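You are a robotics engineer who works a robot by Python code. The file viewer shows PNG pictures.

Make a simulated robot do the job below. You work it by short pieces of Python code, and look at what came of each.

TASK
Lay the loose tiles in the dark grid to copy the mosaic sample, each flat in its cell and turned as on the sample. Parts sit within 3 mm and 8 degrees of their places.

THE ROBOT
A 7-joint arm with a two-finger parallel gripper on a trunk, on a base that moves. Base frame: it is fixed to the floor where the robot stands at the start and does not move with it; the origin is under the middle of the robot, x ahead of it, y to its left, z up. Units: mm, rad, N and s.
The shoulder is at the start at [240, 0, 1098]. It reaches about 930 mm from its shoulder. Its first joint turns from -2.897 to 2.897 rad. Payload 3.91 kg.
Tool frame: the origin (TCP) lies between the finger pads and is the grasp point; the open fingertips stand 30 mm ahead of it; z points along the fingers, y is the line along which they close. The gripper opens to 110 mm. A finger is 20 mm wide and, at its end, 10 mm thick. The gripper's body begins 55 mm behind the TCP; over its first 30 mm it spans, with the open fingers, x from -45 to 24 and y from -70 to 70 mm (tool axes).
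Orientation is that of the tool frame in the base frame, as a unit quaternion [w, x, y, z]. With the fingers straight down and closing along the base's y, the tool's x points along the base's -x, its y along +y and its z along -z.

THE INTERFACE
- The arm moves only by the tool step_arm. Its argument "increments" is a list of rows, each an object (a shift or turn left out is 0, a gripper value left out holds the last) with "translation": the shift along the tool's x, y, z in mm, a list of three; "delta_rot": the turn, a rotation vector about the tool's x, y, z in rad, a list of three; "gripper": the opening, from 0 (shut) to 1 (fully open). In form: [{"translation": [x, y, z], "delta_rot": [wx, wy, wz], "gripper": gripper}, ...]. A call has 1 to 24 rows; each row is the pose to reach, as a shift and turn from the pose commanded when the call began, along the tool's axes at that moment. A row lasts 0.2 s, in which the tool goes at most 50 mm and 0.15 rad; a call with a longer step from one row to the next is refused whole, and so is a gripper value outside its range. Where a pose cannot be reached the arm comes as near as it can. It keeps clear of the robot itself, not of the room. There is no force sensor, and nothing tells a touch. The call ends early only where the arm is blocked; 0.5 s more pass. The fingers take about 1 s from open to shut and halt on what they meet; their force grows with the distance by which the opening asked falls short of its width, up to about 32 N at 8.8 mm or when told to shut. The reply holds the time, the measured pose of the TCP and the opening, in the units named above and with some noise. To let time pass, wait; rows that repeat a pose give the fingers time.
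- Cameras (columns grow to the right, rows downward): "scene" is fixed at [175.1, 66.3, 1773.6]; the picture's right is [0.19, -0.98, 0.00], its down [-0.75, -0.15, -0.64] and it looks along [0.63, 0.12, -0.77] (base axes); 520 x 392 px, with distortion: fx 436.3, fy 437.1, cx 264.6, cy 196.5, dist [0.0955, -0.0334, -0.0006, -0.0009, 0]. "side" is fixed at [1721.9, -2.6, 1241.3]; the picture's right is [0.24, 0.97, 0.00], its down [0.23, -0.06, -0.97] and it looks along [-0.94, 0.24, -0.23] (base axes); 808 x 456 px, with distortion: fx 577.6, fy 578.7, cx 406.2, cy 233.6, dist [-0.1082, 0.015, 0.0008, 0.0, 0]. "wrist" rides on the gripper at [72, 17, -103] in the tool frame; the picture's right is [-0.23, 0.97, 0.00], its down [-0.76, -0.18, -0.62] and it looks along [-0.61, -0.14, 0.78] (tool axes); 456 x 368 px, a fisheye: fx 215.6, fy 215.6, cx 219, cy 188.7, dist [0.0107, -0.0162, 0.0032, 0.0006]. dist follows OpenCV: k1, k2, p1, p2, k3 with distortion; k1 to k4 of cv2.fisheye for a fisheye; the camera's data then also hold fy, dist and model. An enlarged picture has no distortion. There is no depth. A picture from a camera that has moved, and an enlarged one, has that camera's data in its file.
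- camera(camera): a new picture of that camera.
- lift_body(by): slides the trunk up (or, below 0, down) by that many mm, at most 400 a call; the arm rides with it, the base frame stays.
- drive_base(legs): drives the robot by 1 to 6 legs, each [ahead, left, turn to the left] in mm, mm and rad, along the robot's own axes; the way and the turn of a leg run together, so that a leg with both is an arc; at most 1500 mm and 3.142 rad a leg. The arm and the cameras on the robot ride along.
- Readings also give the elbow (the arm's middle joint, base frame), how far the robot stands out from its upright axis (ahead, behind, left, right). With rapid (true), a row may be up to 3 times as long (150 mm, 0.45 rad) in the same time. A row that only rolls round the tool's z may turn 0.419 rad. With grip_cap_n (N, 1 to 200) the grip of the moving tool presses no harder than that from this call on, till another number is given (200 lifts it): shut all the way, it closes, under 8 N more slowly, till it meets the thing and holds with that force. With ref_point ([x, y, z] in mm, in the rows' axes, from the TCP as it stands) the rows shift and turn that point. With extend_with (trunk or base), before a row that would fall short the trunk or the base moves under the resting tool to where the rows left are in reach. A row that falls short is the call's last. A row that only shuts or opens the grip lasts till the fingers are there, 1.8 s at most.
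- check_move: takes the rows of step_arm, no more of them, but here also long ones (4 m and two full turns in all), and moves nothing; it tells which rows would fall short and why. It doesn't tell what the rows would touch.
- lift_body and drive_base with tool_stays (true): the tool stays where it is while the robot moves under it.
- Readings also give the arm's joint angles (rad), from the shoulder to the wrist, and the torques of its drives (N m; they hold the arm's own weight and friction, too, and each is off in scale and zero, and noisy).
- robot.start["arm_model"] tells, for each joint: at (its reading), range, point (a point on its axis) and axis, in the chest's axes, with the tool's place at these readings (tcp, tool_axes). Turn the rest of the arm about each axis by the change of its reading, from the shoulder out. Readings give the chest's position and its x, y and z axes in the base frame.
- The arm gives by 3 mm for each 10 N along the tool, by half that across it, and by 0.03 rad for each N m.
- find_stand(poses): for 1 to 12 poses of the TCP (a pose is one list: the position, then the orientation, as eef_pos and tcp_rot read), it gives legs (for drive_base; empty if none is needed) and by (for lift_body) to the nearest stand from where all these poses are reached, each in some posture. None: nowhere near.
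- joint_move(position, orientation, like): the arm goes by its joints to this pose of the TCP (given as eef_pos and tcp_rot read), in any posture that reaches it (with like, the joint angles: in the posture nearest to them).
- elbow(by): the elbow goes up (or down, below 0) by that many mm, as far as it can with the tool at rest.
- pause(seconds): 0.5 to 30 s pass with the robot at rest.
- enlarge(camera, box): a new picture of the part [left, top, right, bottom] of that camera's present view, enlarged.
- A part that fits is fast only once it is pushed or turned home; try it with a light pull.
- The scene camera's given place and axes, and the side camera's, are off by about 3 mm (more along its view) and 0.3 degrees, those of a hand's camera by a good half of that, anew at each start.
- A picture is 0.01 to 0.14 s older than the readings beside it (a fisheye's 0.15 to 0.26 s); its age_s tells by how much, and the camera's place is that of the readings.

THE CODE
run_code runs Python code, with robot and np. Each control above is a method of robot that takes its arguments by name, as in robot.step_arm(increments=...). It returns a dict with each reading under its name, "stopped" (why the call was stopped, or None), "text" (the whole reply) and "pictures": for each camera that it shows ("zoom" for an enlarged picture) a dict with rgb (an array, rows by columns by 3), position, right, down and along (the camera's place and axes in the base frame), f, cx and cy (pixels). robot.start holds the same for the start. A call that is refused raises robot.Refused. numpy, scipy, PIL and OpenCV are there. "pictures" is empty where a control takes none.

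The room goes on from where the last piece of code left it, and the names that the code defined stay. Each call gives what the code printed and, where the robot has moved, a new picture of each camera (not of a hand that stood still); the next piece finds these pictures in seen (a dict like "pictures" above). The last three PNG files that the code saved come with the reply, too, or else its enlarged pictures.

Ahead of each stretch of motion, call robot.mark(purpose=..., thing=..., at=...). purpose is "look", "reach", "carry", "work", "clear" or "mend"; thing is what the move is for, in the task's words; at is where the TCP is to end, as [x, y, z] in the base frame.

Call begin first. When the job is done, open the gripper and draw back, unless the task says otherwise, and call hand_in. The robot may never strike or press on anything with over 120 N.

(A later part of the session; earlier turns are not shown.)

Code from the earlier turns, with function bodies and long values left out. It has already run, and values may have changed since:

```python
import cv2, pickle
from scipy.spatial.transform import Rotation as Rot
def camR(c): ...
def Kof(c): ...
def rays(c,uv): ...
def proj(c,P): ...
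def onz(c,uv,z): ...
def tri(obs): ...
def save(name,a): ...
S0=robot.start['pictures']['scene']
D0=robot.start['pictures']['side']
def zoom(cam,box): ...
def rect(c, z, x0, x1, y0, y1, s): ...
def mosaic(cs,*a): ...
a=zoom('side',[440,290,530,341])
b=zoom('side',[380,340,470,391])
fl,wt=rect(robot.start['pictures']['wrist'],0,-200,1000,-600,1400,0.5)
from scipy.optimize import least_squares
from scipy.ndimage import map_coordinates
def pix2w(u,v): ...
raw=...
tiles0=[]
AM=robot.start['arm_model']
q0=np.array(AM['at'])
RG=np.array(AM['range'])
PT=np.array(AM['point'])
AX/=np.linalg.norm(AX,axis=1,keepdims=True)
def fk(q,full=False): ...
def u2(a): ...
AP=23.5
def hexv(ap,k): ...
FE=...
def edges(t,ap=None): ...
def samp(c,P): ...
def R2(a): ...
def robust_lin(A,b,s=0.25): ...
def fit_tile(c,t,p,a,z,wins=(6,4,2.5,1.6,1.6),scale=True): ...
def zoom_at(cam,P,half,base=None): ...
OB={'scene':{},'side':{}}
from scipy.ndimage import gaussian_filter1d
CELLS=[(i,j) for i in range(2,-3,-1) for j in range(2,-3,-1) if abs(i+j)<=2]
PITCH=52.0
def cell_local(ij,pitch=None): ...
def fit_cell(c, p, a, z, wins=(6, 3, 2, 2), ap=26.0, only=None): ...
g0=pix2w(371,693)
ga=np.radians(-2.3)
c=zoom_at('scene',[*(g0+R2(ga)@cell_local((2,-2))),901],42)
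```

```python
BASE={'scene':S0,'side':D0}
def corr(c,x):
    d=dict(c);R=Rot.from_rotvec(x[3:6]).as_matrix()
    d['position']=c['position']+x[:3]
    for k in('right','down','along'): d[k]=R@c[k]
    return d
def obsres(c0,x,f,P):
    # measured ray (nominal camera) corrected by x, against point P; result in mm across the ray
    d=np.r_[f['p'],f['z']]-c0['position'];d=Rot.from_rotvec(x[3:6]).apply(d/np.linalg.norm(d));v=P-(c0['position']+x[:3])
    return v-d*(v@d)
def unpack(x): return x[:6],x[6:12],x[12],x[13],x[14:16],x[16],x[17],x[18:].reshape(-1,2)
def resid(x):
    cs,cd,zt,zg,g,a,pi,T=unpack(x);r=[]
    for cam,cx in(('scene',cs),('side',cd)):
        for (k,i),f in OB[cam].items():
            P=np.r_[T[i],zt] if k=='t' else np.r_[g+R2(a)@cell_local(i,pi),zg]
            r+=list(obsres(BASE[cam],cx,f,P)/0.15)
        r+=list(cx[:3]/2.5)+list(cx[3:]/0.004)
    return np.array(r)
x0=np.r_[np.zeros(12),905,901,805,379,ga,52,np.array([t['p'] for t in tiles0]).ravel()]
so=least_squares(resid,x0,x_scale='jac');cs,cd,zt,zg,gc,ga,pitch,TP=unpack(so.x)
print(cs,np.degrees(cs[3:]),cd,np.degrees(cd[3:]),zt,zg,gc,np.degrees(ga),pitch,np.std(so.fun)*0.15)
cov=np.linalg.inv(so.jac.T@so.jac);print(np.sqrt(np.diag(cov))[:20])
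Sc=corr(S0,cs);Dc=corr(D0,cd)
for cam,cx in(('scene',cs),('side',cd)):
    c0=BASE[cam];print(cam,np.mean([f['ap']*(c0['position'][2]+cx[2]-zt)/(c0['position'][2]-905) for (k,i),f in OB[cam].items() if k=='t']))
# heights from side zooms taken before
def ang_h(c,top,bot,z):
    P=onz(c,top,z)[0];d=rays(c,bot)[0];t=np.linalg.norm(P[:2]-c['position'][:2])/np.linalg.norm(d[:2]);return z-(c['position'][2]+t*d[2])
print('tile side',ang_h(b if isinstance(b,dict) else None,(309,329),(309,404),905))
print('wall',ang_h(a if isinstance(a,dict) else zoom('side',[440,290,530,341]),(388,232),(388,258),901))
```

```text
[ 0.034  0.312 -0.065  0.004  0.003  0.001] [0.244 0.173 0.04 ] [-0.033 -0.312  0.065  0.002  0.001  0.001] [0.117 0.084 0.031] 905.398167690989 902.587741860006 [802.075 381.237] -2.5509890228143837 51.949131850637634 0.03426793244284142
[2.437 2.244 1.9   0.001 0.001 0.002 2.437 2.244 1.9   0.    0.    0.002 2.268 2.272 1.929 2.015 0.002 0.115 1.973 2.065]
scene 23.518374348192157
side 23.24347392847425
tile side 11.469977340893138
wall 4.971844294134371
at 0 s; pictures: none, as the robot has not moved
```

```python
def Rdown(yaw):
    # yaw: direction of the tool's x axis (camera side) in the base frame
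    x=np.r_[u2(yaw),0];z=np.array([0,0,-1.]);return np.stack([x,np.cross(z,x),z],1)
MID=RG.mean(1);HALF=(RG[:,1]-RG[:,0])/2
def jac(q):
    p,R,pts,axs=fk(q,True);return p,R,np.r_[np.cross(axs,p-pts).T,axs.T*300]
def ik(p,R,q,chest,n=60,null=0.15):
    q=q.copy()
    for it in range(n):
        pp,RR,J=jac(q);e=np.r_[p-chest-pp,300*Rot.from_matrix(R@RR.T).as_rotvec()]
        Jp=J.T@np.linalg.inv(J@J.T+25*np.eye(6));s=(q-MID)/HALF
        g=-(s**7)/HALF;g[6]*=0.3
        dq=Jp@e+(null*(np.eye(7)-np.linalg.pinv(J)@J)@g if it<n-8 else 0)
        dq*=min(1,0.25/max(1e-9,abs(dq).max()));q=np.clip(q+dq,RG[:,0],RG[:,1])
    pp,RR=fk(q);err=np.linalg.norm(np.r_[p-chest-pp,300*Rot.from_matrix(R@RR.T).as_rotvec()])
    return q,err
def marg(q): return np.minimum(q-RG[:,0],RG[:,1]-q)
cellP={ij:gc+R2(ga)@cell_local(ij,52.0) for ij in CELLS}
for bx,by,cz in[(200,300,1098),(200,300,1160),(180,260,1160)]:
    chest=np.array([bx+138.9,by,cz]);print('stand',bx,by,cz)
    for name,p in[('t0',TP[0]),('t3',TP[3]),('t5',TP[5]),('t13',TP[13]),('t17',TP[17]),('c-2,0',cellP[(-2,0)]),('c0,2',cellP[(0,2)]),('c0,0',cellP[(0,0)])]:
        for z in(930,990):
            q,err=ik(np.r_[p,z],Rdown(np.pi),q0,chest)
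            print(name,z,q,round(err,1),'marg',marg(q)[:6].min().round(2),'elbow',(fk(q,True)[2][3]+chest).round())
```

```text
stand 200 300 1098
t0 930 [ 0.334  1.68  -1.637  1.121  1.697 -1.559  0.783] 0.0 marg 0.45 elbow [ 789.  216. 1135.]
t0 990 [ 0.322  1.761 -1.598  1.082  1.752 -1.636  0.764] 0.0 marg 0.37 elbow [ 786.  222. 1165.]
t3 930 [ 0.754  1.65  -1.588  1.126  1.65  -1.589  0.372] 0.0 marg 0.42 elbow [ 725.   80. 1126.]
t3 990 [ 0.741  1.738 -1.559  1.087  1.714 -1.659  0.354] 0.0 marg 0.35 elbow [ 725.   87. 1158.]
t5 930 [ 1.006  1.625 -1.552  1.062  1.609 -1.614  0.057] 0.0 marg 0.39 elbow [ 661.   15. 1118.]
t5 990 [ 0.991  1.718 -1.532  1.021  1.677 -1.68   0.039] 0.0 marg 0.33 elbow [ 663.   22. 1152.]
t13 930 [ 1.495  1.648 -1.548  1.662  1.65  -1.587  0.169] 0.0 marg 0.42 elbow [ 501.  -55. 1126.]
t13 990 [ 1.491  1.742 -1.485  1.631  1.747 -1.645  0.154] 0.0 marg 0.36 elbow [ 502.  -50. 1162.]
t17 930 [ 1.658  1.689 -1.472  2.524  1.72  -1.531  0.869] 0.0 marg 0.04 elbow [ 443.  -59. 1144.]
t17 990 [ 1.667  1.754 -1.282  2.483  1.91  -1.598  0.847] 0.0 marg 0.08 elbow [ 439.  -54. 1173.]
c-2,0 930 [ 1.17   1.714 -1.472  2.556  1.732 -1.505  1.387] 0.0 marg 0.01 elbow [ 610.  -14. 1153.]
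c-2,0 990 [ 1.182  1.769 -1.272  2.513  1.927 -1.581  1.363] 0.0 marg 0.05 elbow [ 603.  -12. 1179.]
c0,2 930 [ 0.601  1.728 -1.556  2.12   1.713 -1.502  1.516] 0.0 marg 0.44 elbow [ 752.  128. 1155.]
c0,2 990 [ 0.607  1.784 -1.425  2.088  1.828 -1.59   1.499] 0.0 marg 0.38 elbow [ 747.  129. 1179.]
c0,0 930 [ 0.914  1.717 -1.53   2.25   1.71  -1.511  1.335] 0.0 marg 0.32 elbow [ 684.   40. 1152.]
c0,0 990 [ 0.921  1.776 -1.386  2.216  1.846 -1.592  1.317] 0.0 marg 0.35 elbow [ 679.   42. 1178.]
stand 200 300 1160
t0 930 [ 0.334  1.589 -1.673  1.125  1.632 -1.487  0.788] 0.0 marg 0.52 elbow [ 791.  215. 1163.]
t0 990 [ 0.334  1.677 -1.638  1.122  1.696 -1.557  0.783] 0.0 marg 0.45 elbow [ 789.  216. 1196.]
t3 930 [ 0.755  1.553 -1.615  1.13   1.574 -1.523  0.375] 0.0 marg 0.48 elbow [ 725.   79. 1152.]
t3 990 [ 0.754  1.647 -1.589  1.127  1.647 -1.587  0.372] 0.0 marg 0.42 elbow [ 725.   80. 1187.]
t5 930 [ 1.008  1.526 -1.569  1.066  1.53  -1.55   0.059] 0.0 marg 0.46 elbow [ 661.   15. 1144.]
t5 990 [ 1.007  1.622 -1.552  1.063  1.607 -1.612  0.058] 0.0 marg 0.4 elbow [ 661.   15. 1179.]
t13 930 [ 1.495  1.541 -1.606  1.665  1.538 -1.538  0.171] 0.0 marg 0.47 elbow [ 501.  -56. 1148.]
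t13 990 [ 1.495  1.644 -1.55   1.663  1.646 -1.585  0.169] 0.0 marg 0.42 elbow [ 501.  -55. 1187.]
t17 930 [ 1.644  1.608 -1.675  2.528  1.507 -1.481  0.886] 0.0 marg 0.04 elbow [ 448.  -61. 1170.]
t17 990 [ 1.657  1.687 -1.478  2.525  1.713 -1.529  0.87 ] 0.0 marg 0.04 elbow [ 443.  -59. 1205.]
c-2,0 930 [ 1.148  1.647 -1.689  2.56   1.514 -1.442  1.411] 0.0 marg 0.01 elbow [ 618.  -13. 1183.]
c-2,0 990 [ 1.17   1.713 -1.479  2.557  1.725 -1.503  1.388] 0.0 marg 0.01 elbow [ 610.  -14. 1214.]
c0,2 930 [ 0.586  1.663 -1.692  2.123  1.586 -1.419  1.531] 0.0 marg 0.44 elbow [ 757.  131. 1189.]
c0,2 990 [ 0.601  1.726 -1.56   2.121  1.709 -1.499  1.516] 0.0 marg 0.44 elbow [ 752.  128. 1216.]
c0,0 930 [ 0.899  1.646 -1.681  2.254  1.56  -1.438  1.351] 0.0 marg 0.31 elbow [ 690.   41. 1183.]
c0,0 990 [ 0.913  1.715 -1.535  2.251  1.705 -1.508  1.336] 0.0 marg 0.31 elbow [ 684.   40. 1213.]
stand 180 260 1160
t0 930 [ 0.182  1.581 -1.674  0.924  1.641 -1.495  0.738] 0.0 marg 0.51 elbow [ 779.  229. 1160.]
t0 990 [ 0.182  1.668 -1.651  0.92   1.697 -1.566  0.734] 0.0 marg 0.44 elbow [ 778.  230. 1192.]
t3 930 [ 0.646  1.554 -1.618  1.043  1.581 -1.521  0.397] 0.0 marg 0.49 elbow [ 727.   71. 1152.]
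t3 990 [ 0.645  1.647 -1.596  1.04   1.649 -1.587  0.394] 0.0 marg 0.42 elbow [ 727.   72. 1186.]
t5 930 [ 0.936  1.531 -1.578  1.059  1.54  -1.545  0.124] 0.0 marg 0.46 elbow [ 661.   -9. 1145.]
t5 990 [ 0.935  1.627 -1.561  1.056  1.614 -1.607  0.122] 0.0 marg 0.4 elbow [ 661.   -8. 1180.]
t13 930 [ 1.426  1.549 -1.615  1.693  1.544 -1.53   0.269] 0.0 marg 0.48 elbow [ 506.  -91. 1151.]
t13 990 [ 1.427  1.651 -1.554  1.691  1.653 -1.578  0.266] 0.0 marg 0.43 elbow [ 505.  -90. 1189.]
t17 930 [ 1.478  1.618 -1.677  2.507  1.513 -1.471  1.03 ] 0.0 marg 0.06 elbow [ 487.  -95. 1173.]
t17 990 [ 1.493  1.695 -1.485  2.504  1.713 -1.522  1.013] 0.0 marg 0.06 elbow [ 482.  -93. 1207.]
c-2,0 930 [ 0.983  1.655 -1.688  2.479  1.53  -1.432  1.494] 0.0 marg 0.09 elbow [ 647.  -19. 1186.]
c-2,0 990 [ 1.003  1.718 -1.498  2.476  1.719 -1.5    1.473] 0.0 marg 0.09 elbow [ 640.  -21. 1215.]
c0,2 930 [ 0.463  1.663 -1.697  1.997  1.603 -1.418  1.526] 0.0 marg 0.5 elbow [ 756.  131. 1189.]
c0,2 990 [ 0.476  1.728 -1.579  1.995  1.711 -1.499  1.513] 0.0 marg 0.44 elbow [ 751.  128. 1216.]
c0,0 930 [ 0.763  1.65  -1.684  2.156  1.574 -1.433  1.388] 0.0 marg 0.41 elbow [ 703.   37. 1184.]
c0,0 990 [ 0.777  1.718 -1.551  2.154  1.705 -1.506  1.374] 0.0 marg 0.41 elbow [ 697.   35. 1214.]
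at 0 s; pictures: none, as the robot has not moved
```

```python
W0=robot.start['pictures']['wrist']
def q2R(q): return Rot.from_quat([q[1],q[2],q[3],q[0]]).as_matrix()
def R2q(R):
    q=Rot.from_matrix(R).as_quat();return [float(q[3]),float(q[0]),float(q[1]),float(q[2])]
Rs=q2R(robot.start['tcp_rot']);HEp=Rs.T@(W0['position']-np.array(robot.start['eef_pos']));HER=Rs.T@camR(W0);print(HEp,HER)
def wcam(p,R):
    c=dict(W0);M=R@HER;c.update(position=p+R@HEp,right=M[:,0],down=M[:,1],along=M[:,2]);return c
free=np.array([(20,70),(100,8),(340,8),(435,90),(445,200),(385,185),(340,140),(305,120),(288,130),(300,190),(160,212),(155,165),(135,152),(105,180),(60,200),(8,190)],np.float32)
eA=np.array([1033.6,608.6,1142.]);eB=np.array([738.8,667.7,1142.]);eu=(eB-eA)/np.linalg.norm(eB-eA);nh=np.array([eu[1],-eu[0],0])
tl=np.radians(20);edn=nh*np.sin(tl)+np.array([0,0,-np.cos(tl)]);en=nh*np.cos(tl)+np.array([0,0,np.sin(tl)]);ec=(eA+eB)/2+140*edn+12*en
print(nh,ec,en)
SP=np.array([ec+135*(np.cos(t)*eu+np.sin(t)*edn) for t in np.arange(0,6.28,0.4)]+[ec+70*(np.cos(t)*eu+np.sin(t)*edn) for t in np.arange(0,6.28,0.8)])
def easel_d(P):
    P=np.atleast_2d(P);v=P-eA;s=np.clip(v@eu,0,301);t=np.clip(v@edn,0,277)
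    return np.linalg.norm(v-s[:,None]*eu-t[:,None]*edn,axis=1)
def body_pts(q,chest):
    p,R,pts,axs=fk(q,True);L=[]
    for s in np.linspace(0,1,6): L.append((pts[1]+s*(pts[3]-pts[1]),65));L.append((pts[3]+s*(pts[5]-pts[3]),65))
    for v,r in[((0,0,-140),55),((0,50,-70),45),((0,-50,-70),45),((72,17,-103),35),((0,62,20),15),((0,-62,20),15),((0,62,-20),20),((0,-62,-20),20)]: L.append((p+R@np.array(v),r))
    return np.array([l[0] for l in L])+chest,np.array([l[1] for l in L])
def clear(q,chest):
    P,r=body_pts(q,chest);return (easel_d(P)-r).min(),(P[:,2]-r-910).min()
chest=np.array([185+134.5,330+1.5,1098])
def cost(q,pr=False):
    p,R=fk(q);c=wcam(p+chest,R);uv=proj(c,SP)
    d=np.array([cv2.pointPolygonTest(free,(float(u),float(v)),True) for u,v in uv])
    v=c['position']-ec;ang=np.degrees(np.arccos(v@en/np.linalg.norm(v)));ce,ct=clear(q,chest)
    if pr: print('q',q,'tcp',p+chest,'z',R[:,2],'x',R[:,0],'ang',round(ang),'dist',np.linalg.norm(v).round(),'mask',d.min().round(),'clear',round(ce),round(ct),'marg',marg(q).min().round(2))
    return (np.clip(6-d,0,None)**2).sum()*0.01+max(ang-48,0)**2*0.1+max(70-ce,0)**2*0.02+max(80-ct,0)**2*0.02+(np.clip(0.18-marg(q),0,None)**2).sum()*2000+max(0.6-q[3],0)**2*200+((q-q0)**2*np.array([1,3,3,1,1,2,.7])).sum()
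from scipy.optimize import minimize
rng=np.random.default_rng(0);sols=[]
for k in range(10):
    qi=np.array([-0.75,1.9,-1.6,0.9,1.7,-1.6,rng.uniform(-2,2.8)])+rng.normal(0,0.12,7)
    s=minimize(cost,qi,method='BFGS',options=dict(maxiter=50,eps=1e-3));sols.append((s.fun,s.x))
for f,q in sorted(sols,key=lambda s:s[0])[:6]: print(round(f,1),end=' ');cost(q,True)
```

```text
[  72.531   15.655 -102.1  ] [[-0.226 -0.762 -0.607]
 [ 0.974 -0.176 -0.142]
 [ 0.001 -0.623  0.782]]
[0.197 0.98  0.   ] [ 897.829  696.155 1014.547] [0.185 0.921 0.342]
10.8 q [-0.701  1.983 -1.436  0.754  1.178 -1.829  1.303] tcp [ 809.665  906.362 1216.788] z [ 0.544  0.039 -0.838] x [-0.839 -0.015 -0.544] ang 50 dist 391.0 mask 2.0 clear 94 123 marg 0.18
10.8 q [-0.71   1.97  -1.422  0.752  1.165 -1.83   1.281] tcp [ 805.841  910.969 1211.816] z [ 0.537  0.044 -0.842] x [-0.841 -0.043 -0.539] ang 50 dist 391.0 mask 1.0 clear 91 123 marg 0.18
10.9 q [-0.746  1.969 -1.387  0.697  1.108 -1.83   1.277] tcp [ 805.003  916.379 1222.527] z [ 0.546  0.056 -0.836] x [-0.837 -0.011 -0.548] ang 50 dist 402.0 mask 2.0 clear 96 123 marg 0.18
10.9 q [-0.749  1.973 -1.412  0.684  1.133 -1.83   1.261] tcp [ 806.697  914.936 1218.202] z [ 0.538  0.042 -0.842] x [-0.842 -0.026 -0.539] ang 50 dist 398.0 mask 3.0 clear 96 123 marg 0.18
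11.0 q [-0.709  1.973 -1.464  0.66   1.318 -1.832  1.087] tcp [ 813.916  901.702 1193.777] z [ 0.41   0.025 -0.912] x [-0.893 -0.194 -0.407] ang 51 dist 371.0 mask 3.0 clear 86 123 marg 0.18
11.1 q [-0.776  1.969 -1.328  0.626  1.057 -1.83   1.245] tcp [ 808.383  917.667 1233.798] z [ 0.53   0.076 -0.844] x [-0.847  0.009 -0.531] ang 49 dist 409.0 mask 2.0 clear 101 123 marg 0.18
at 0 s; pictures: none, as the robot has not moved
```

```python
qlook=sorted(sols,key=lambda s:s[0])[0][1]
robot.mark(purpose='reach',thing='loose tiles and dark grid',at=[675,164,1156])
r=robot.drive_base(legs=[[181,332,0]])
print(r['text'])
for k,v in r['pictures'].items(): print(k,v['position'])
```

```text
time_s: 3.3
eef_pos: [676.9, 162.9, 1156.7]
tcp_rot: [0.0, 0.0, 1.0, 0.0]
finger_gap: 110.0
joint angles: [1.667, 1.766, -0.864, 2.154, 2.173, -2.011, 0.696]
joint torques: [0.17, 13.55, 6.99, -2.89, 0.01, 0.08, 0.08]
elbow: [416.0, -18.4, 1189.9]
trunk travel left (down, up): [-613.0, 69.0]
robot x, y, heading: [180.1, 331.5, 0.006]
stands out: [547.0, 340.0, 340.0, 424.0]
chest position: [321.8, 330.9, 1098.3]
chest axes: [[1.0, 0.0014, 0.0001], [-0.0014, 1.0, 0.0003], [-0.0001, -0.0003, 1.0]]
at 3 s; pictures: scene, wrist, side
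```

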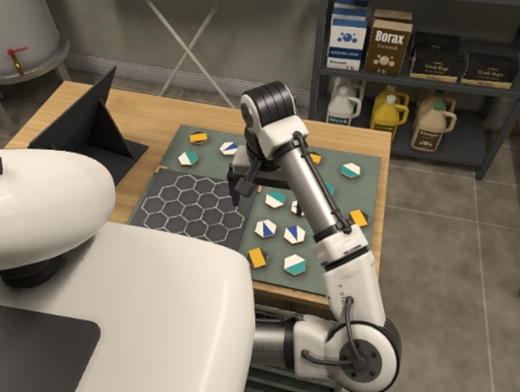

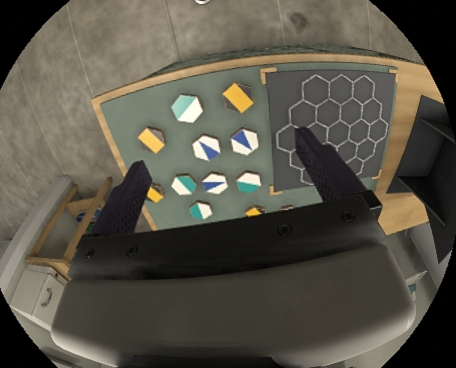

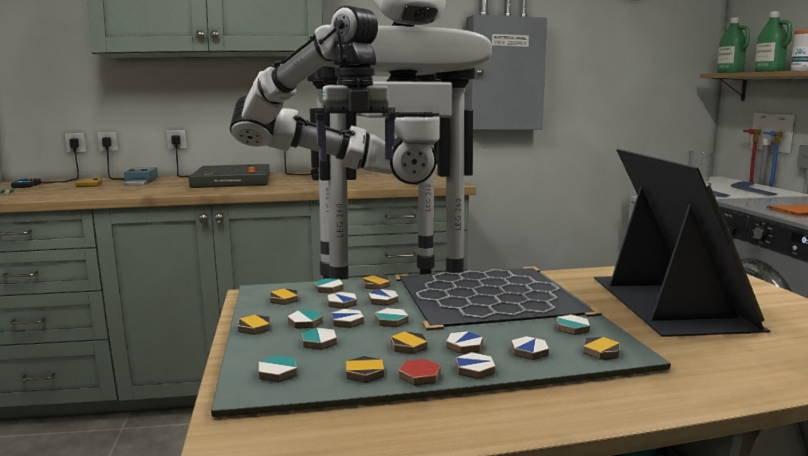

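```python
import os,glob,time
def read(n=4):
    P=[];Q=[];last=None
    for _ in range(n):
        last=robot.camera(camera='wrist');P.append(last['eef_pos']);Q.append(q2R(last['tcp_rot']))
    R=Rot.from_matrix(np.array(Q)).mean().as_matrix()
    return np.mean(P,0),R,last,np.array(P)
p,R,last,Ps=read(8);print(Ps,Ps.std(0),R,last['time_s'])
wc=last['pictures']['wrist'];print(R.T@(wc['position']-p),R.T@camR(wc))
z=zoom_at('wrist',[*TP[14],zt],40,base=wc);print({k:v for k,v in z.items() if k!='rgb'},z['rgb'].shape)
save('a.png',z['rgb']);f=fit_tile(z,'B',TP[14],tiles0[14]['a'],zt);print(f,TP[14])
```

```text
Traceback (most recent call last):
  File "code13", line 9, in <module>
    p,R,last,Ps=read(8);print(Ps,Ps.std(0),R,last['time_s'])
                ~~~~^^^
  File "code13", line 6, in read
    last=robot.camera(camera='wrist');P.append(last['eef_pos']);Q.append(q2R(last['tcp_rot']))
                                               ~~~~^^^^^^^^^^^
KeyError: 'eef_pos'
at 3 s; pictures: none, as the robot has not moved
```

```python
for _ in range(5):
    l=robot.camera(camera='wrist');c=l['pictures']['wrist'];print(l.keys(),l['text'],c['position'],c['right'],c['along'])
print(r['eef_pos'],r['tcp_rot'],seen['wrist']['position'])
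wc=c
z=zoom_at('wrist',[*TP[14],zt],40,base=wc);print({k:v for k,v in z.items() if k!='rgb'},z['rgb'].shape)
save('a.png',z['rgb']);f=fit_tile(z,'B',TP[14],tiles0[14]['a'],zt);print(f,TP[14])
```

```text
dict_keys(['stopped', 'text', 'taken', 'pictures']) taken [ 604.   180.9 1259.1] [0.227 0.974 0.001] [ 0.606 -0.14  -0.783]
dict_keys(['stopped', 'text', 'taken', 'pictures']) taken [ 604.   180.9 1259.1] [0.227 0.974 0.001] [ 0.606 -0.14  -0.783]
dict_keys(['stopped', 'text', 'taken', 'pictures']) taken [ 604.   180.9 1259.1] [0.227 0.974 0.001] [ 0.606 -0.14  -0.783]
dict_keys(['stopped', 'text', 'taken', 'pictures']) taken [ 604.   180.9 1259.1] [0.227 0.974 0.001] [ 0.606 -0.14  -0.783]
dict_keys(['stopped', 'text', 'taken', 'pictures']) taken [ 604.   180.9 1259.1] [0.227 0.974 0.001] [ 0.606 -0.14  -0.783]
[676.9, 162.9, 1156.7] [0.0, 0.0, 1.0, 0.0] [ 604.   180.9 1259.1]
{'position': array([ 604. ,  180.9, 1259.1]), 'right': array([0.227, 0.974, 0.001]), 'down': array([ 0.762, -0.178,  0.622]), 'along': array([ 0.606, -0.14 , -0.783]), 'f': 1701.1, 'cx': 11.1, 'cy': 607.5, 'age_s': 0.192} (456, 456, 3)
{'p': array([784.209, 187.893]), 'a': np.float64(0.5108002351420003), 'ap': np.float64(23.293930189994636), 'z': np.float64(905.398167690989), 'rms': 0.052962215170126635, 'frac': 1.0} [786.631 189.925]
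at 3 s; pictures: a.png
```

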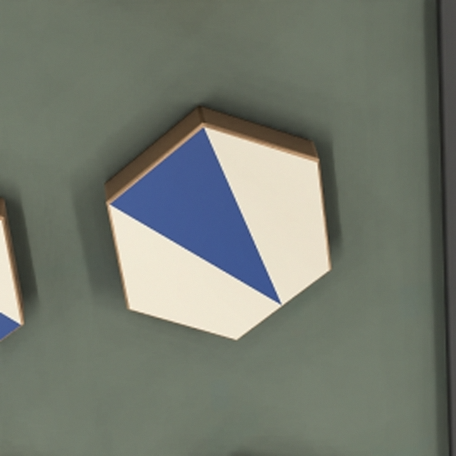

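```python
SHOTS=[];POSES=[]
TA=np.array([np.angle(np.exp(1j*OB['scene'][('t',i)]['a'])+np.exp(1j*OB['side'][('t',i)]['a'])) for i in range(19)])
TT=[t['t'] for t in tiles0]
def logpose(r,wc=None):
    wc=wc or robot.camera(camera='wrist')['pictures']['wrist']
    POSES.append((np.array(r['eef_pos']),q2R(r['tcp_rot']),wc['position'].copy(),camR(wc)));return wc
def inview(wc,P,m=4,poly=None):
    uv=proj(wc,P)[0];return cv2.pointPolygonTest(free if poly is None else poly,(float(uv[0]),float(uv[1])),True)>m
def shot(wc,tiles,cells,minfrac=0.7,poly=None,pr=True):
    o={}
    for i in tiles:
        if not inview(wc,[*TP[i],zt],poly=poly): continue
        try: z=zoom_at('wrist',[*TP[i],zt],38,base=wc)
        except robot.Refused as e: continue
        f=fit_tile(z,TT[i],TP[i],TA[i],zt)
        if f and f['frac']>minfrac: o[('t',i)]=f
        if f and pr: print('t',i,f['p']-TP[i],round(np.degrees(f['a']-TA[i]),2),round(f['ap'],2),round(f['frac'],2))
    for ij in cells:
        if not inview(wc,[*cellP[ij],zg],poly=poly): continue
        try: z=zoom_at('wrist',[*cellP[ij],zg],38,base=wc)
        except robot.Refused as e: continue
        f=fit_cell(z,cellP[ij],ga+np.pi/2,zg)
        if f and f['frac']>minfrac: o[('c',ij)]=f
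        if f and pr: print('c',ij,f['p']-cellP[ij],round(np.degrees(f['a']-ga-np.pi/2),2),round(f['frac'],2))
    SHOTS.append(({k:v for k,v in wc.items() if k!='rgb'},o));return o
POSES.append((np.array(robot.start['eef_pos']),Rs,W0['position'],camR(W0)))
wc=logpose(r);o=shot(wc,range(19),CELLS)
save('dummy.png',np.zeros((8,8,3)))
chest=np.array(r['chest position'])
# path to the look pose
from scipy.spatial.transform import Slerp
pl,Rl=fk(qlook);pl=pl+chest;print(pl,Rl)
CMD=[np.array([676.5,163.5,1156.4]),q2R(r['tcp_rot'])]
def rows_from(poses,grips=None):
    p0,R0=CMD;out=[]
    for k,(p,R) in enumerate(poses):
        d={'translation':[float(v) for v in R0.T@(p-p0)],'delta_rot':[float(v) for v in Rot.from_matrix(R0.T@R).as_rotvec()]}
        if grips is not None and grips[k] is not None: d['gripper']=float(grips[k])
        out.append(d)
    return out
def bez(P,t):
    P=[np.array(p,float) for p in P]
    while len(P)>1: P=[(1-t)*a+t*b for a,b in zip(P[:-1],P[1:])]
    return P[0]
N=20;sl=Slerp([0,1],Rot.from_matrix([CMD[1],Rl]))
ts=np.linspace(0,1,N+1)[1:];ts=ts+0.04*np.sin(2*np.pi*ts)*-1
path=[(bez([CMD[0],[850,330,1200],[760,620,1260],pl],t),sl(t).as_matrix()) for t in ts]
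q=np.array(r['joint angles'])
for p,R in path:
    q,e=ik(p,R,q,chest,n=25);print(p.round(),q,round(e,1),np.round(clear(q,chest)))
print(robot.check_move(increments=rows_from(path))['text'])
```

```text
t 10 [-3.112 -2.284] -0.03 23.28 0.99
t 11 [-3.152 -1.687] 0.09 23.3 1.0
t 12 [-3.255 -1.285] -0.12 23.22 1.0
t 14 [-2.424 -2.025] -0.02 23.29 1.0
t 15 [-2.531 -1.476] -0.08 23.31 1.0
t 16 [-2.426 -0.777] -0.1 23.33 1.0
t 17 [-1.548 -1.757] -0.11 23.3 1.0
t 18 [-1.757 -1.177] -0.04 23.2 1.0
c (1, 1) [-2.232 -4.587] -0.16 1.0
c (0, 2) [-1.832 -4.817] -0.18 1.0
c (0, 1) [-1.857 -4.209] -0.12 1.0
c (0, 0) [-2.023 -3.736] -0.18 1.0
c (-1, 2) [-1.584 -4.567] -0.51 1.0
c (-1, 1) [-1.623 -3.93 ] -0.4 1.0
c (-1, 0) [-1.549 -3.261] -0.15 1.0
c (-2, 2) [-1.104 -4.084] -0.29 1.0
c (-2, 1) [-1.185 -3.493] -0.27 1.0
c (-2, 0) [-1.2   -2.858] -0.16 1.0
[ 811.965  905.762 1217.088] [[-0.839 -0.033  0.544]
 [-0.015  0.999  0.039]
 [-0.544  0.025 -0.838]]
[ 695.  183. 1161.] [ 1.701  1.913 -0.926  2.14   2.221 -1.853  0.654] 0.0 [399. 123.]
[ 712.  204. 1167.] [ 1.637  1.943 -0.931  2.124  2.221 -1.821  0.704] 0.0 [378. 123.]
[ 727.  227. 1172.] [ 1.551  1.951 -0.926  2.109  2.208 -1.813  0.776] 0.0 [354. 123.]
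[ 742.  254. 1178.] [ 1.458  1.957 -0.92   2.094  2.19  -1.809  0.855] 0.0 [329. 123.]
[ 755.  284. 1185.] [ 1.355  1.964 -0.913  2.077  2.167 -1.808  0.94 ] 0.0 [298. 123.]
[ 766.  317. 1192.] [ 1.242  1.973 -0.909  2.059  2.139 -1.81   1.031] 0.0 [263. 123.]
[ 775.  355. 1199.] [ 1.118  1.985 -0.908  2.036  2.105 -1.815  1.127] 0.0 [225. 123.]
[ 782.  397. 1206.] [ 0.982  1.999 -0.915  2.008  2.062 -1.825  1.225] 0.0 [185. 123.]
[ 787.  442. 1213.] [ 0.835  2.014 -0.932  1.971  2.011 -1.84   1.32 ] 0.0 [144. 123.]
[ 790.  490. 1219.] [ 0.68   2.03  -0.96   1.923  1.952 -1.858  1.404] 0.0 [103. 123.]
[ 791.  539. 1224.] [ 0.522  2.044 -0.999  1.861  1.886 -1.877  1.474] 0.0 [ 69. 123.]
[ 792.  588. 1228.] [ 0.364  2.056 -1.049  1.787  1.813 -1.895  1.524] 0.0 [ 54. 123.]
[ 792.  636. 1231.] [ 0.211  2.064 -1.106  1.7    1.738 -1.909  1.552] 0.0 [ 68. 123.]
[ 793.  683. 1232.] [ 0.066  2.067 -1.166  1.602  1.661 -1.917  1.561] 0.0 [ 63. 123.]
[ 794.  726. 1232.] [-0.071  2.065 -1.225  1.493  1.584 -1.919  1.553] 0.0 [ 56. 123.]
[ 796.  767. 1230.] [-0.199  2.058 -1.281  1.377  1.509 -1.915  1.53 ] 0.0 [ 71. 123.]
[ 799.  805. 1228.] [-0.321  2.047 -1.332  1.251  1.434 -1.905  1.494] 0.0 [ 96. 123.]
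[ 802.  840. 1225.] [-0.44   2.031 -1.378  1.113  1.359 -1.888  1.447] 0.0 [121. 123.]
[ 807.  873. 1222.] [-0.562  2.012 -1.417  0.954  1.281 -1.863  1.387] 0.0 [103. 123.]
[ 812.  906. 1217.] [-0.7    1.99  -1.452  0.754  1.195 -1.823  1.305] 0.0 [ 95. 123.]
every row is in reach
at 3 s; pictures: scene, wrist, side, dummy.png
```

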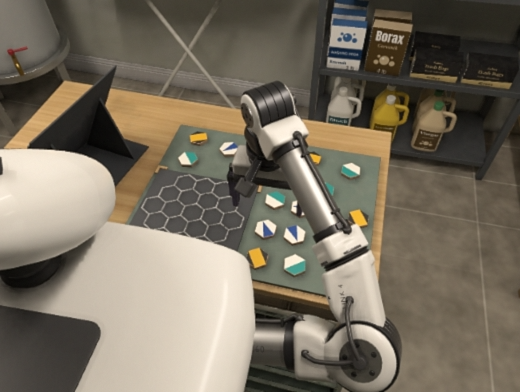

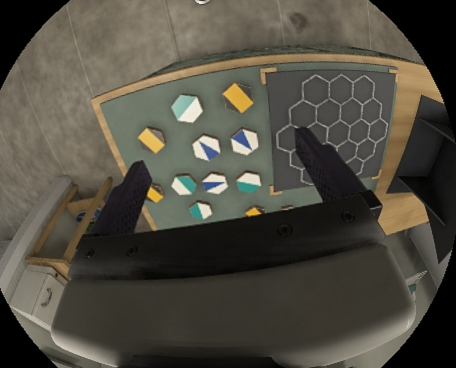

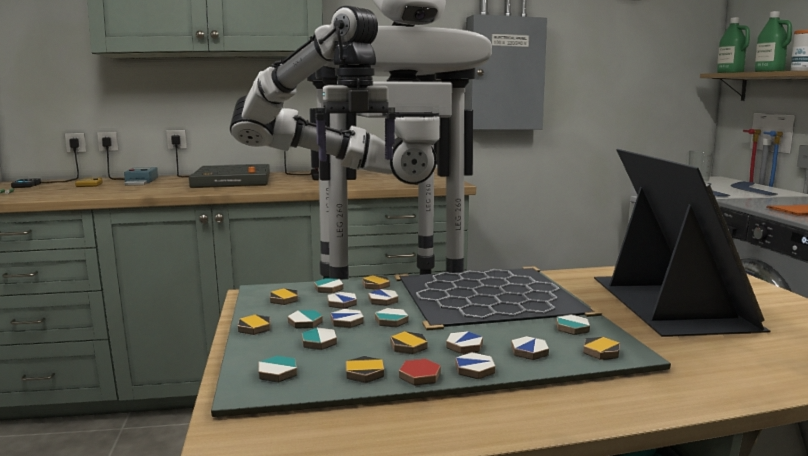

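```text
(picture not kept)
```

```python
def swivel_all(p,R,q,chest):
    out=[]
    for sgn in(1,-1):
        qq=q.copy();prev=None
        for k in range(40):
            _,_,J=jac(qq);n=np.linalg.svd(J)[2][-1]
            if prev is None: n=n*np.sign(n[2])*sgn
            elif n@prev<0: n=-n
            prev=n;qq,e=ik(p,R,qq+0.06*n,chest,n=6,null=0)
            if e>1.0 or marg(qq).min()<1e-4: break
            out.append(qq)
    return out
q=np.array(r['joint angles'])
for p,R in path:
    q,e=ik(p,R,q,chest,n=25);al=swivel_all(p,R,q,chest)+[q]
    cl=[clear(a,chest)[0] for a in al];ez=[fk(a,True)[2][3][2]+chest[2] for a in al]
    print(p.round(),np.round([min(cl),max(cl),min(ez),max(ez)]))
```

```text
[ 695.  183. 1161.] [ 399.  399. 1199. 1308.]
[ 712.  204. 1167.] [ 378.  378. 1199. 1307.]
[ 727.  227. 1172.] [ 354.  354. 1202. 1309.]
[ 742.  254. 1178.] [ 329.  329. 1195. 1310.]
[ 755.  284. 1185.] [ 298.  298. 1199. 1312.]
[ 766.  317. 1192.] [ 263.  263. 1212. 1315.]
[ 775.  355. 1199.] [ 225.  225. 1216. 1309.]
[ 782.  397. 1206.] [ 185.  185. 1221. 1313.]
[ 787.  442. 1213.] [ 144.  144. 1235. 1308.]
[ 790.  490. 1219.] [ 103.  103. 1239. 1312.]
[ 791.  539. 1224.] [  69.   69. 1252. 1306.]
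[ 792.  588. 1228.] [  54.   54. 1255. 1308.]
[ 792.  636. 1231.] [  68.   68. 1265. 1309.]
[ 793.  683. 1232.] [  63.   63. 1265. 1307.]
[ 794.  726. 1232.] [  56.   56. 1264. 1303.]
[ 796.  767. 1230.] [  71.   71. 1254. 1298.]
[ 799.  805. 1228.] [  96.   96. 1244. 1297.]
[ 802.  840. 1225.] [  95.  125. 1235. 1294.]
[ 807.  873. 1222.] [  69.  135. 1217. 1291.]
[ 812.  906. 1217.] [  57.  131. 1192. 1288.]
at 3 s; pictures: none, as the robot has not moved
```

```python
def go(poses,grips=None,**kw):
    r=robot.step_arm(increments=rows_from(poses,grips),**kw)
    CMD[0]=np.array(poses[-1][0],float);CMD[1]=np.array(poses[-1][1])
    if r['stopped']: print('STOPPED',r['stopped'])
    return r
robot.mark(purpose='look',thing='mosaic sample',at=[float(v) for v in pl])
r=go(path);print(r['text'],r['pictures'].keys())
wc=logpose(r)
uv=proj(wc,SP);lo=uv.min(0)-15;hi=uv.max(0)+15;print(lo,hi)
zs=zoom('wrist',[max(lo[0],0),max(lo[1],0),hi[0],hi[1]])
```

```text
time_s: 8.0
eef_pos: [813.6, 905.1, 1216.3]
tcp_rot: [0.283, -0.011, 0.959, 0.015]
finger_gap: 110.0
joint angles: [-0.689, 2.04, -1.573, 0.759, 1.326, -1.778, 1.323]
joint torques: [0.56, 23.71, 5.93, -1.44, -0.56, 0.46, 0.11]
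elbow: [648.5, 566.7, 1260.1]
joints allow a turn about the tool's z of: [1.745, -4.189]
trunk travel left (down, up): [-613.0, 69.0]
robot x, y, heading: [180.3, 331.8, 0.006]
stands out: [658.0, 340.0, 642.0, 340.0]
chest position: [322.0, 332.2, 1098.4]
chest axes: [[1.0, 0.0013, -0.0001], [-0.0013, 1.0, -0.0001], [0.0001, 0.0001, 1.0]] dict_keys([])
[ 7.007 17.746] [140.703 206.299]
at 8 s; pictures: scene, wrist, side, 152_zoom.png
```

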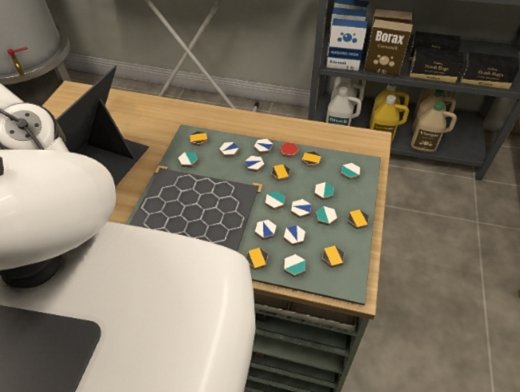

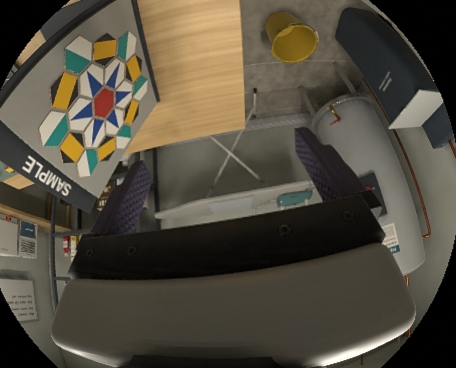

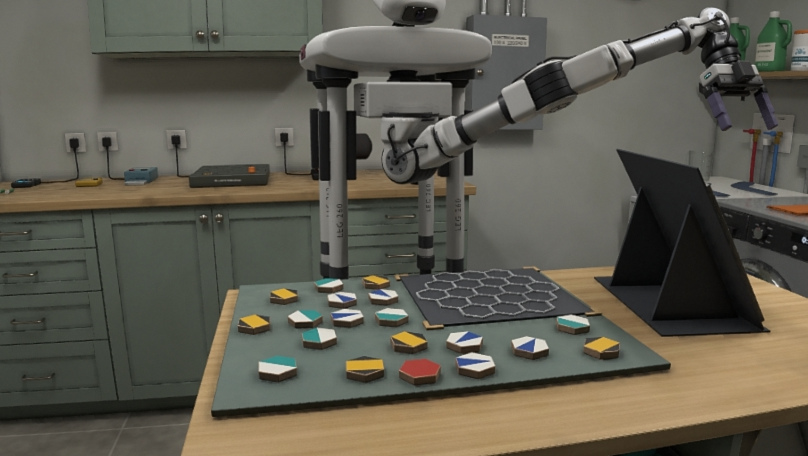

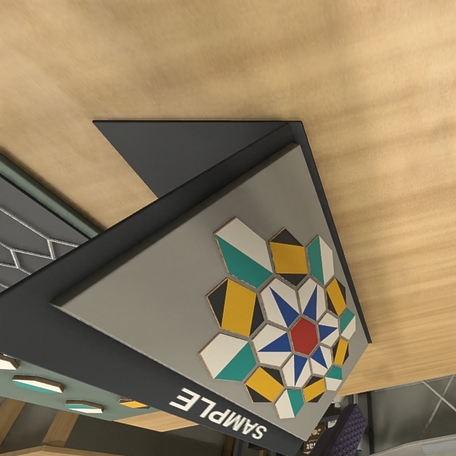

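```python
ZW=[zoom('wrist',[u,v,u+80,v+80]) for u in(0,45,90) for v in(5,55,105,140)]
def rectplane(cs,o,ux,uy,half,s):
    g=np.arange(-half,half,1/s);X,Y=np.meshgrid(g,g);P=o+X[...,None]*ux+Y[...,None]*uy
    best=np.zeros(X.shape+(3,),np.uint8);bw=np.zeros(X.shape)
    for c in cs:
        uv=proj(c,P.reshape(-1,3)).astype(np.float32).reshape(X.shape+(2,));h,w=c['rgb'].shape[:2]
        im=cv2.remap(c['rgb'],uv[...,0],uv[...,1],cv2.INTER_CUBIC)
        wt=np.clip(np.minimum(np.minimum(uv[...,0],w-1-uv[...,0]),np.minimum(uv[...,1],h-1-uv[...,1])),0,None)*(1 if c is not zs else 0.01)
        m=wt>bw;best[m]=im[m];bw=np.maximum(bw,wt)
    return best
# viewer in front of the easel: right = eu (cross(down,right) must be the outward normal's opposite)
print(np.cross(eu,edn)@en)
sm=rectplane(ZW+[zs],ec,eu,edn,170,3);save('sample.png',sm)
```

```text
-0.9999999999999999
at 8 s; pictures: sample.png
```

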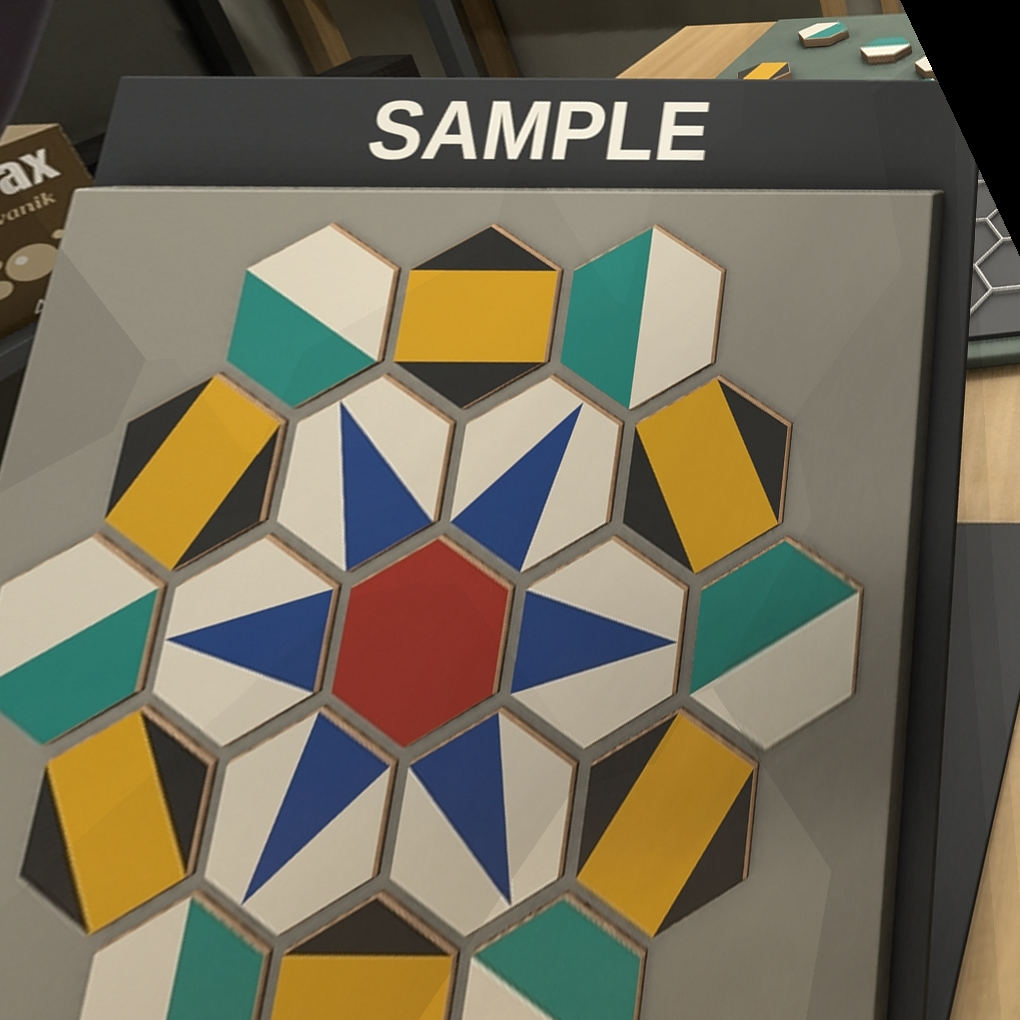

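```python
pts={(0,0):(421,639),(2,0):(313,315),(2,-2):(643,316),(0,-2):(776,641),(0,1):(245,638),(-1,-1):(667,823),(-1,2):(117,818)}
rs=[];loc=[]
for ij,(u,v) in pts.items():
    P=ec+(u/3-170)*eu+(v/3-170)*edn;d=P-wc['position'];rs.append(d/np.linalg.norm(d));l=cell_local(ij,52.);loc.append([-l[1],-l[0]])
rs=np.array(rs);loc=np.array(loc)
def f_(x):
    R=Rot.from_rotvec(x[3:]).as_matrix();P=ec+x[:3]+loc[:,:1]*(R@eu)+loc[:,1:]*(R@edn)-wc['position']
    return (P-rs*(P*rs).sum(1,keepdims=True)).ravel()
s=least_squares(f_,np.zeros(6));R_=Rot.from_rotvec(s.x[3:]).as_matrix();print(s.x,abs(s.fun).max())
sm=rectplane(ZW+[zs],ec+s.x[:3],R_@eu,R_@edn,160,3);save('sample.png',sm)
```

```text
[ 3.975 33.682 -6.467  0.171 -0.04  -0.002] 0.28502947093338094
at 8 s; pictures: sample.png
```

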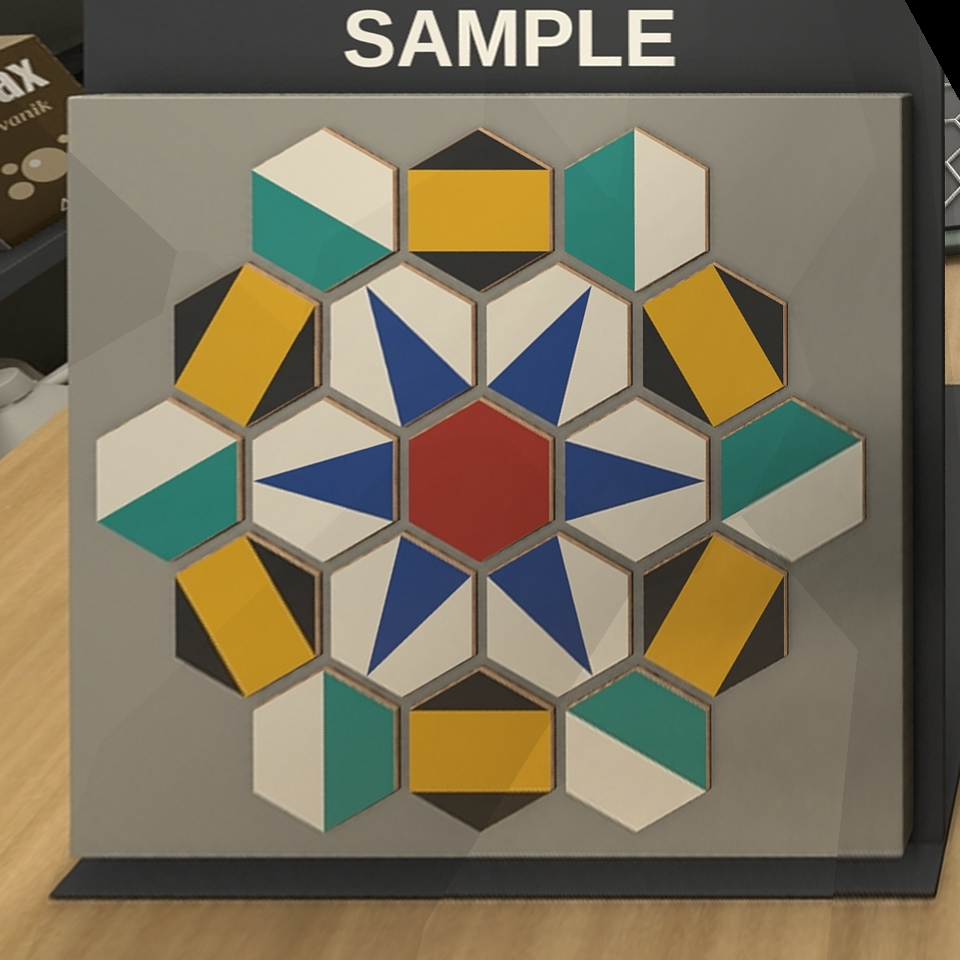

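```python
for e,R,cp,CR in POSES: print(R.T@(cp-e),Rot.from_matrix(HER.T@R.T@CR).as_rotvec())
print('cmd',CMD[0],'meas',POSES[-1][0],Rot.from_matrix(POSES[-1][1]@CMD[1].T).as_rotvec())
def wrap(a,m=2*np.pi): return (a+m/2)%m-m/2
TARGET={}
for ij in CELLS:
    l=cell_local(ij,52.);d=np.linalg.norm(l);rad=np.arctan2(l[1],l[0])
    TARGET[ij]=('R',np.pi/2) if d<1 else ('B',rad) if d<60 else ('Y',rad+np.pi/2) if d<95 else ('T',rad+2*np.pi/3)
SYM={'R':np.pi/3,'Y':np.pi,'T':2*np.pi,'B':2*np.pi}
AXN=[((1,0),np.pi/6),((0,1),np.pi/2),((-1,1),5*np.pi/6)]
def free_axes(ij,placed): return [k for k,(d,a) in enumerate(AXN) if (ij[0]+d[0],ij[1]+d[1]) not in placed and (ij[0]-d[0],ij[1]-d[1]) not in placed]
def hexpoly(p,a,ap=24): return np.array([p+R2(a)@hexv(ap,k) for k in range(6)])
def polydist(A,B):
    best=-1e9
    for P,Q in((A,B),(B,A)):
        for k in range(len(P)):
            e=P[(k+1)%len(P)]-P[k];n=np.array([e[1],-e[0]])/np.linalg.norm(e);best=max(best,((Q-P[k])@n).min())
    return best
def fingers(p,a,gap=58): return [np.array([p+R2(a+s)@np.array(v) for v in[(gap/2,-10),(gap/2+11,-10),(gap/2+11,10),(gap/2,10)]]) for s in(0,np.pi)]
BLOCK={}
plate=np.array([gc+R2(ga)@np.array(v) for v in[(-137,-149),(137,-149),(137,149),(-137,149)]])
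for i in range(19):
    for k in range(3):
        F=fingers(TP[i],TA[i]+k*np.pi/3);BLOCK[i,k]={j for j in range(19) if j!=i and min(polydist(f,hexpoly(TP[j],TA[j])) for f in F)<4}
        pd=min(polydist(f,plate) for f in F)
        if BLOCK[i,k] or pd<4: print(i,k,BLOCK[i,k],round(pd,1))
# joint-7 model: q7 = q7base(p) + turn of the camera side from pi
def q7base(p): return ik(np.r_[p,950],Rdown(np.pi),np.array([0.9,1.7,-1.55,1.8,1.7,-1.55,0.9]),chest,n=25)[0][6]
Q7T=[q7base(TP[i]) for i in range(19)];Q7C={ij:q7base(cellP[ij]) for ij in CELLS}
print(np.round(Q7T,2),np.round(list(Q7C.values()),2))
print(ik(np.r_[TP[8],950],Rdown(np.pi+0.5),np.array([0.9,1.7,-1.55,1.8,1.7,-1.55,0.9]),chest,n=25)[0][6],Q7T[8])
```

```text
[  72.531   15.655 -102.1  ] [ 0. -0.  0.]
[  72.9   18.  -102.4] [0.002 0.001 0.002]
[  73.64    16.184 -104.154] [0.001 0.003 0.003]
cmd [ 811.965  905.762 1217.088] meas [ 813.6  905.1 1216.3] [-0.002  0.002 -0.004]
6 1 set() -2.9
11 0 {12} 74.1
12 0 {11} 139.6
14 1 set() 2.5
17 1 set() 2.3
[ 0.69  0.66  0.4   0.25  0.16 -0.09  0.96  0.61  0.48  0.25  0.62  0.45  0.29  0.07  0.71  0.51  0.23  0.75  0.46] [1.13 1.04 0.94 1.27 1.18 1.08 0.96 1.42 1.33 1.22 1.1  0.96 1.49 1.38 1.25 1.09 1.55 1.41 1.24]
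-0.018533801519143845 0.48021567869481235
at 8 s; pictures: none, as the robot has not moved
```

```python
import random,math,time
cx=list(CELLS)
def options(i,ij):
    t,ta=TARGET[ij];out=[];da0=wrap(ga+ta-TA[i],SYM[t])
    for n in range(-3,4):
        da=da0+n*SYM[t]
        if abs(da)>3.6: continue
        for k,(d,a) in enumerate(AXN):
            for s in(0,np.pi):
                yp=ga+a+np.pi/2+s;yp=np.pi+Q7C[ij]-wrap(Q7C[ij]-(yp-np.pi));yk=yp-da
                if abs(Q7C[ij]-(yp-np.pi))>2.65 or abs(Q7T[i]-(yk-np.pi))>2.65: continue
                kk=int(round((yk+np.pi/2-TA[i])/(np.pi/3)))%3
                if (i,kk)==(6,1): continue
                out.append((k,kk,yk,yp))
    return out
OPT={(i,ij):options(i,ij) for i in range(19) for ij in CELLS if TT[i]==TARGET[ij][0]}
DD={(i,ij):float(np.linalg.norm(TP[i]-cellP[ij])) for i in range(19) for ij in CELLS}
def leg(d,dy): return max(d/200,abs(dy)/0.7)+0.35*abs(dy)+d/1500
def evalplan(order,asg,want=False):
    placed=set();gone=set();st=[(0.,np.pi,())];prev=None;drops=0
    for n,ij in enumerate(order):
        i=asg[ij];fa=free_axes(ij,placed)
        if not fa:
            if n<17: return 1e9
            fa=[0,1,2];drops+=1
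        d0=DD[i,prev] if prev else float(np.linalg.norm(TP[i]-pl[:2]));ns=[]
        for k,kk,yk,yp in OPT[i,ij]:
            if k not in fa or BLOCK[i,kk]-gone: continue
            b=min(st,key=lambda s:s[0]+leg(d0,yk-s[1]))
            ns.append((b[0]+leg(d0,yk-b[1])+leg(DD[i,ij],yp-yk),yp,b[2]+((i,ij,k,yk,yp,not free_axes(ij,placed)),) if want else ()))
        if not ns: return 1e9
        st=ns;placed.add(ij);gone.add(i);prev=ij
    b=min(st,key=lambda s:s[0]);return (b[0],b[2]) if want else b[0]
def rand_order():
    while True:
        S=set(CELLS);o=random.sample(CELLS,2);S-=set(o)
        while S:
            c=[ij for ij in S if free_axes(ij,S)]
            if not c: break
            ij=random.choice(c);o.append(ij);S.remove(ij)
        if not S: return o[::-1]
bytype={t:[ij for ij in CELLS if TARGET[ij][0]==t] for t in 'RYTB'}
best=(1e9,);t0=time.time();random.seed(1);seenpairs={}
while time.time()-t0<45:
    while True:
        order=rand_order();asg={}
        for t,cs_ in bytype.items():
            ts_=[i for i in range(19) if TT[i]==t];random.shuffle(ts_);asg.update(zip(cs_,ts_))
        cur=evalplan(order,asg)
        if cur<1e8: break
    NI=12000
    for it in range(NI):
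        T_=1.5*(1-it/NI)**2+0.02;o=list(order);a_=dict(asg)
        if random.random()<0.5:
            c1,c2=random.sample(bytype[random.choice('YTB')],2);a_[c1],a_[c2]=a_[c2],a_[c1]
        else:
            x=o.pop(random.randrange(19));o.insert(random.randrange(19),x)
        v=evalplan(o,a_)
        if v<cur or random.random()<math.exp(-min((v-cur)/T_,50)): order,asg,cur=o,a_,v
    key=tuple(sorted(order[-2:]));seenpairs[key]=min(seenpairs.get(key,1e9),round(cur,1))
    if cur<best[0]: best=(cur,order,asg)
print(seenpairs)
cst,PLAN=evalplan(best[1],best[2],True);print(cst)
for i,ij,k,yk,yp,dr in PLAN: print(i,TT[i],ij,'axis',k,'yaw',round(np.degrees(yk)),round(np.degrees(yp)),'drop' if dr else '')
```

```text
{((-1, 0), (1, 0)): np.float64(68.4), ((0, -1), (0, 1)): np.float64(68.4), ((-1, 1), (1, -1)): np.float64(68.0)}
67.96614058900468
0 Y (1, 1) axis 2 yaw 204 237 
7 B (0, -1) axis 2 yaw 270 237 
13 Y (-1, -1) axis 2 yaw 297 237 
10 T (0, -2) axis 0 yaw 243 297 
15 B (-1, 0) axis 0 yaw 297 297 
12 T (2, -2) axis 0 yaw 321 297 
5 T (2, 0) axis 0 yaw 300 297 
2 B (1, 0) axis 2 yaw 289 237 
1 B (0, 1) axis 1 yaw 224 177 
6 T (-2, 2) axis 0 yaw 157 117 
18 T (0, 2) axis 0 yaw 126 117 
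4 Y (2, -1) axis 0 yaw 112 117 
9 T (-2, 0) axis 1 yaw 120 177 
17 Y (-1, 2) axis 1 yaw 181 177 
8 Y (1, -2) axis 1 yaw 178 177 
3 R (0, 0) axis 2 yaw 210 237 
16 Y (-2, 1) axis 0 yaw 237 297 
14 B (1, -1) axis 2 yaw 299 237 drop
11 B (-1, 1) axis 0 yaw 242 297 drop
at 8 s; pictures: none, as the robot has not moved
```

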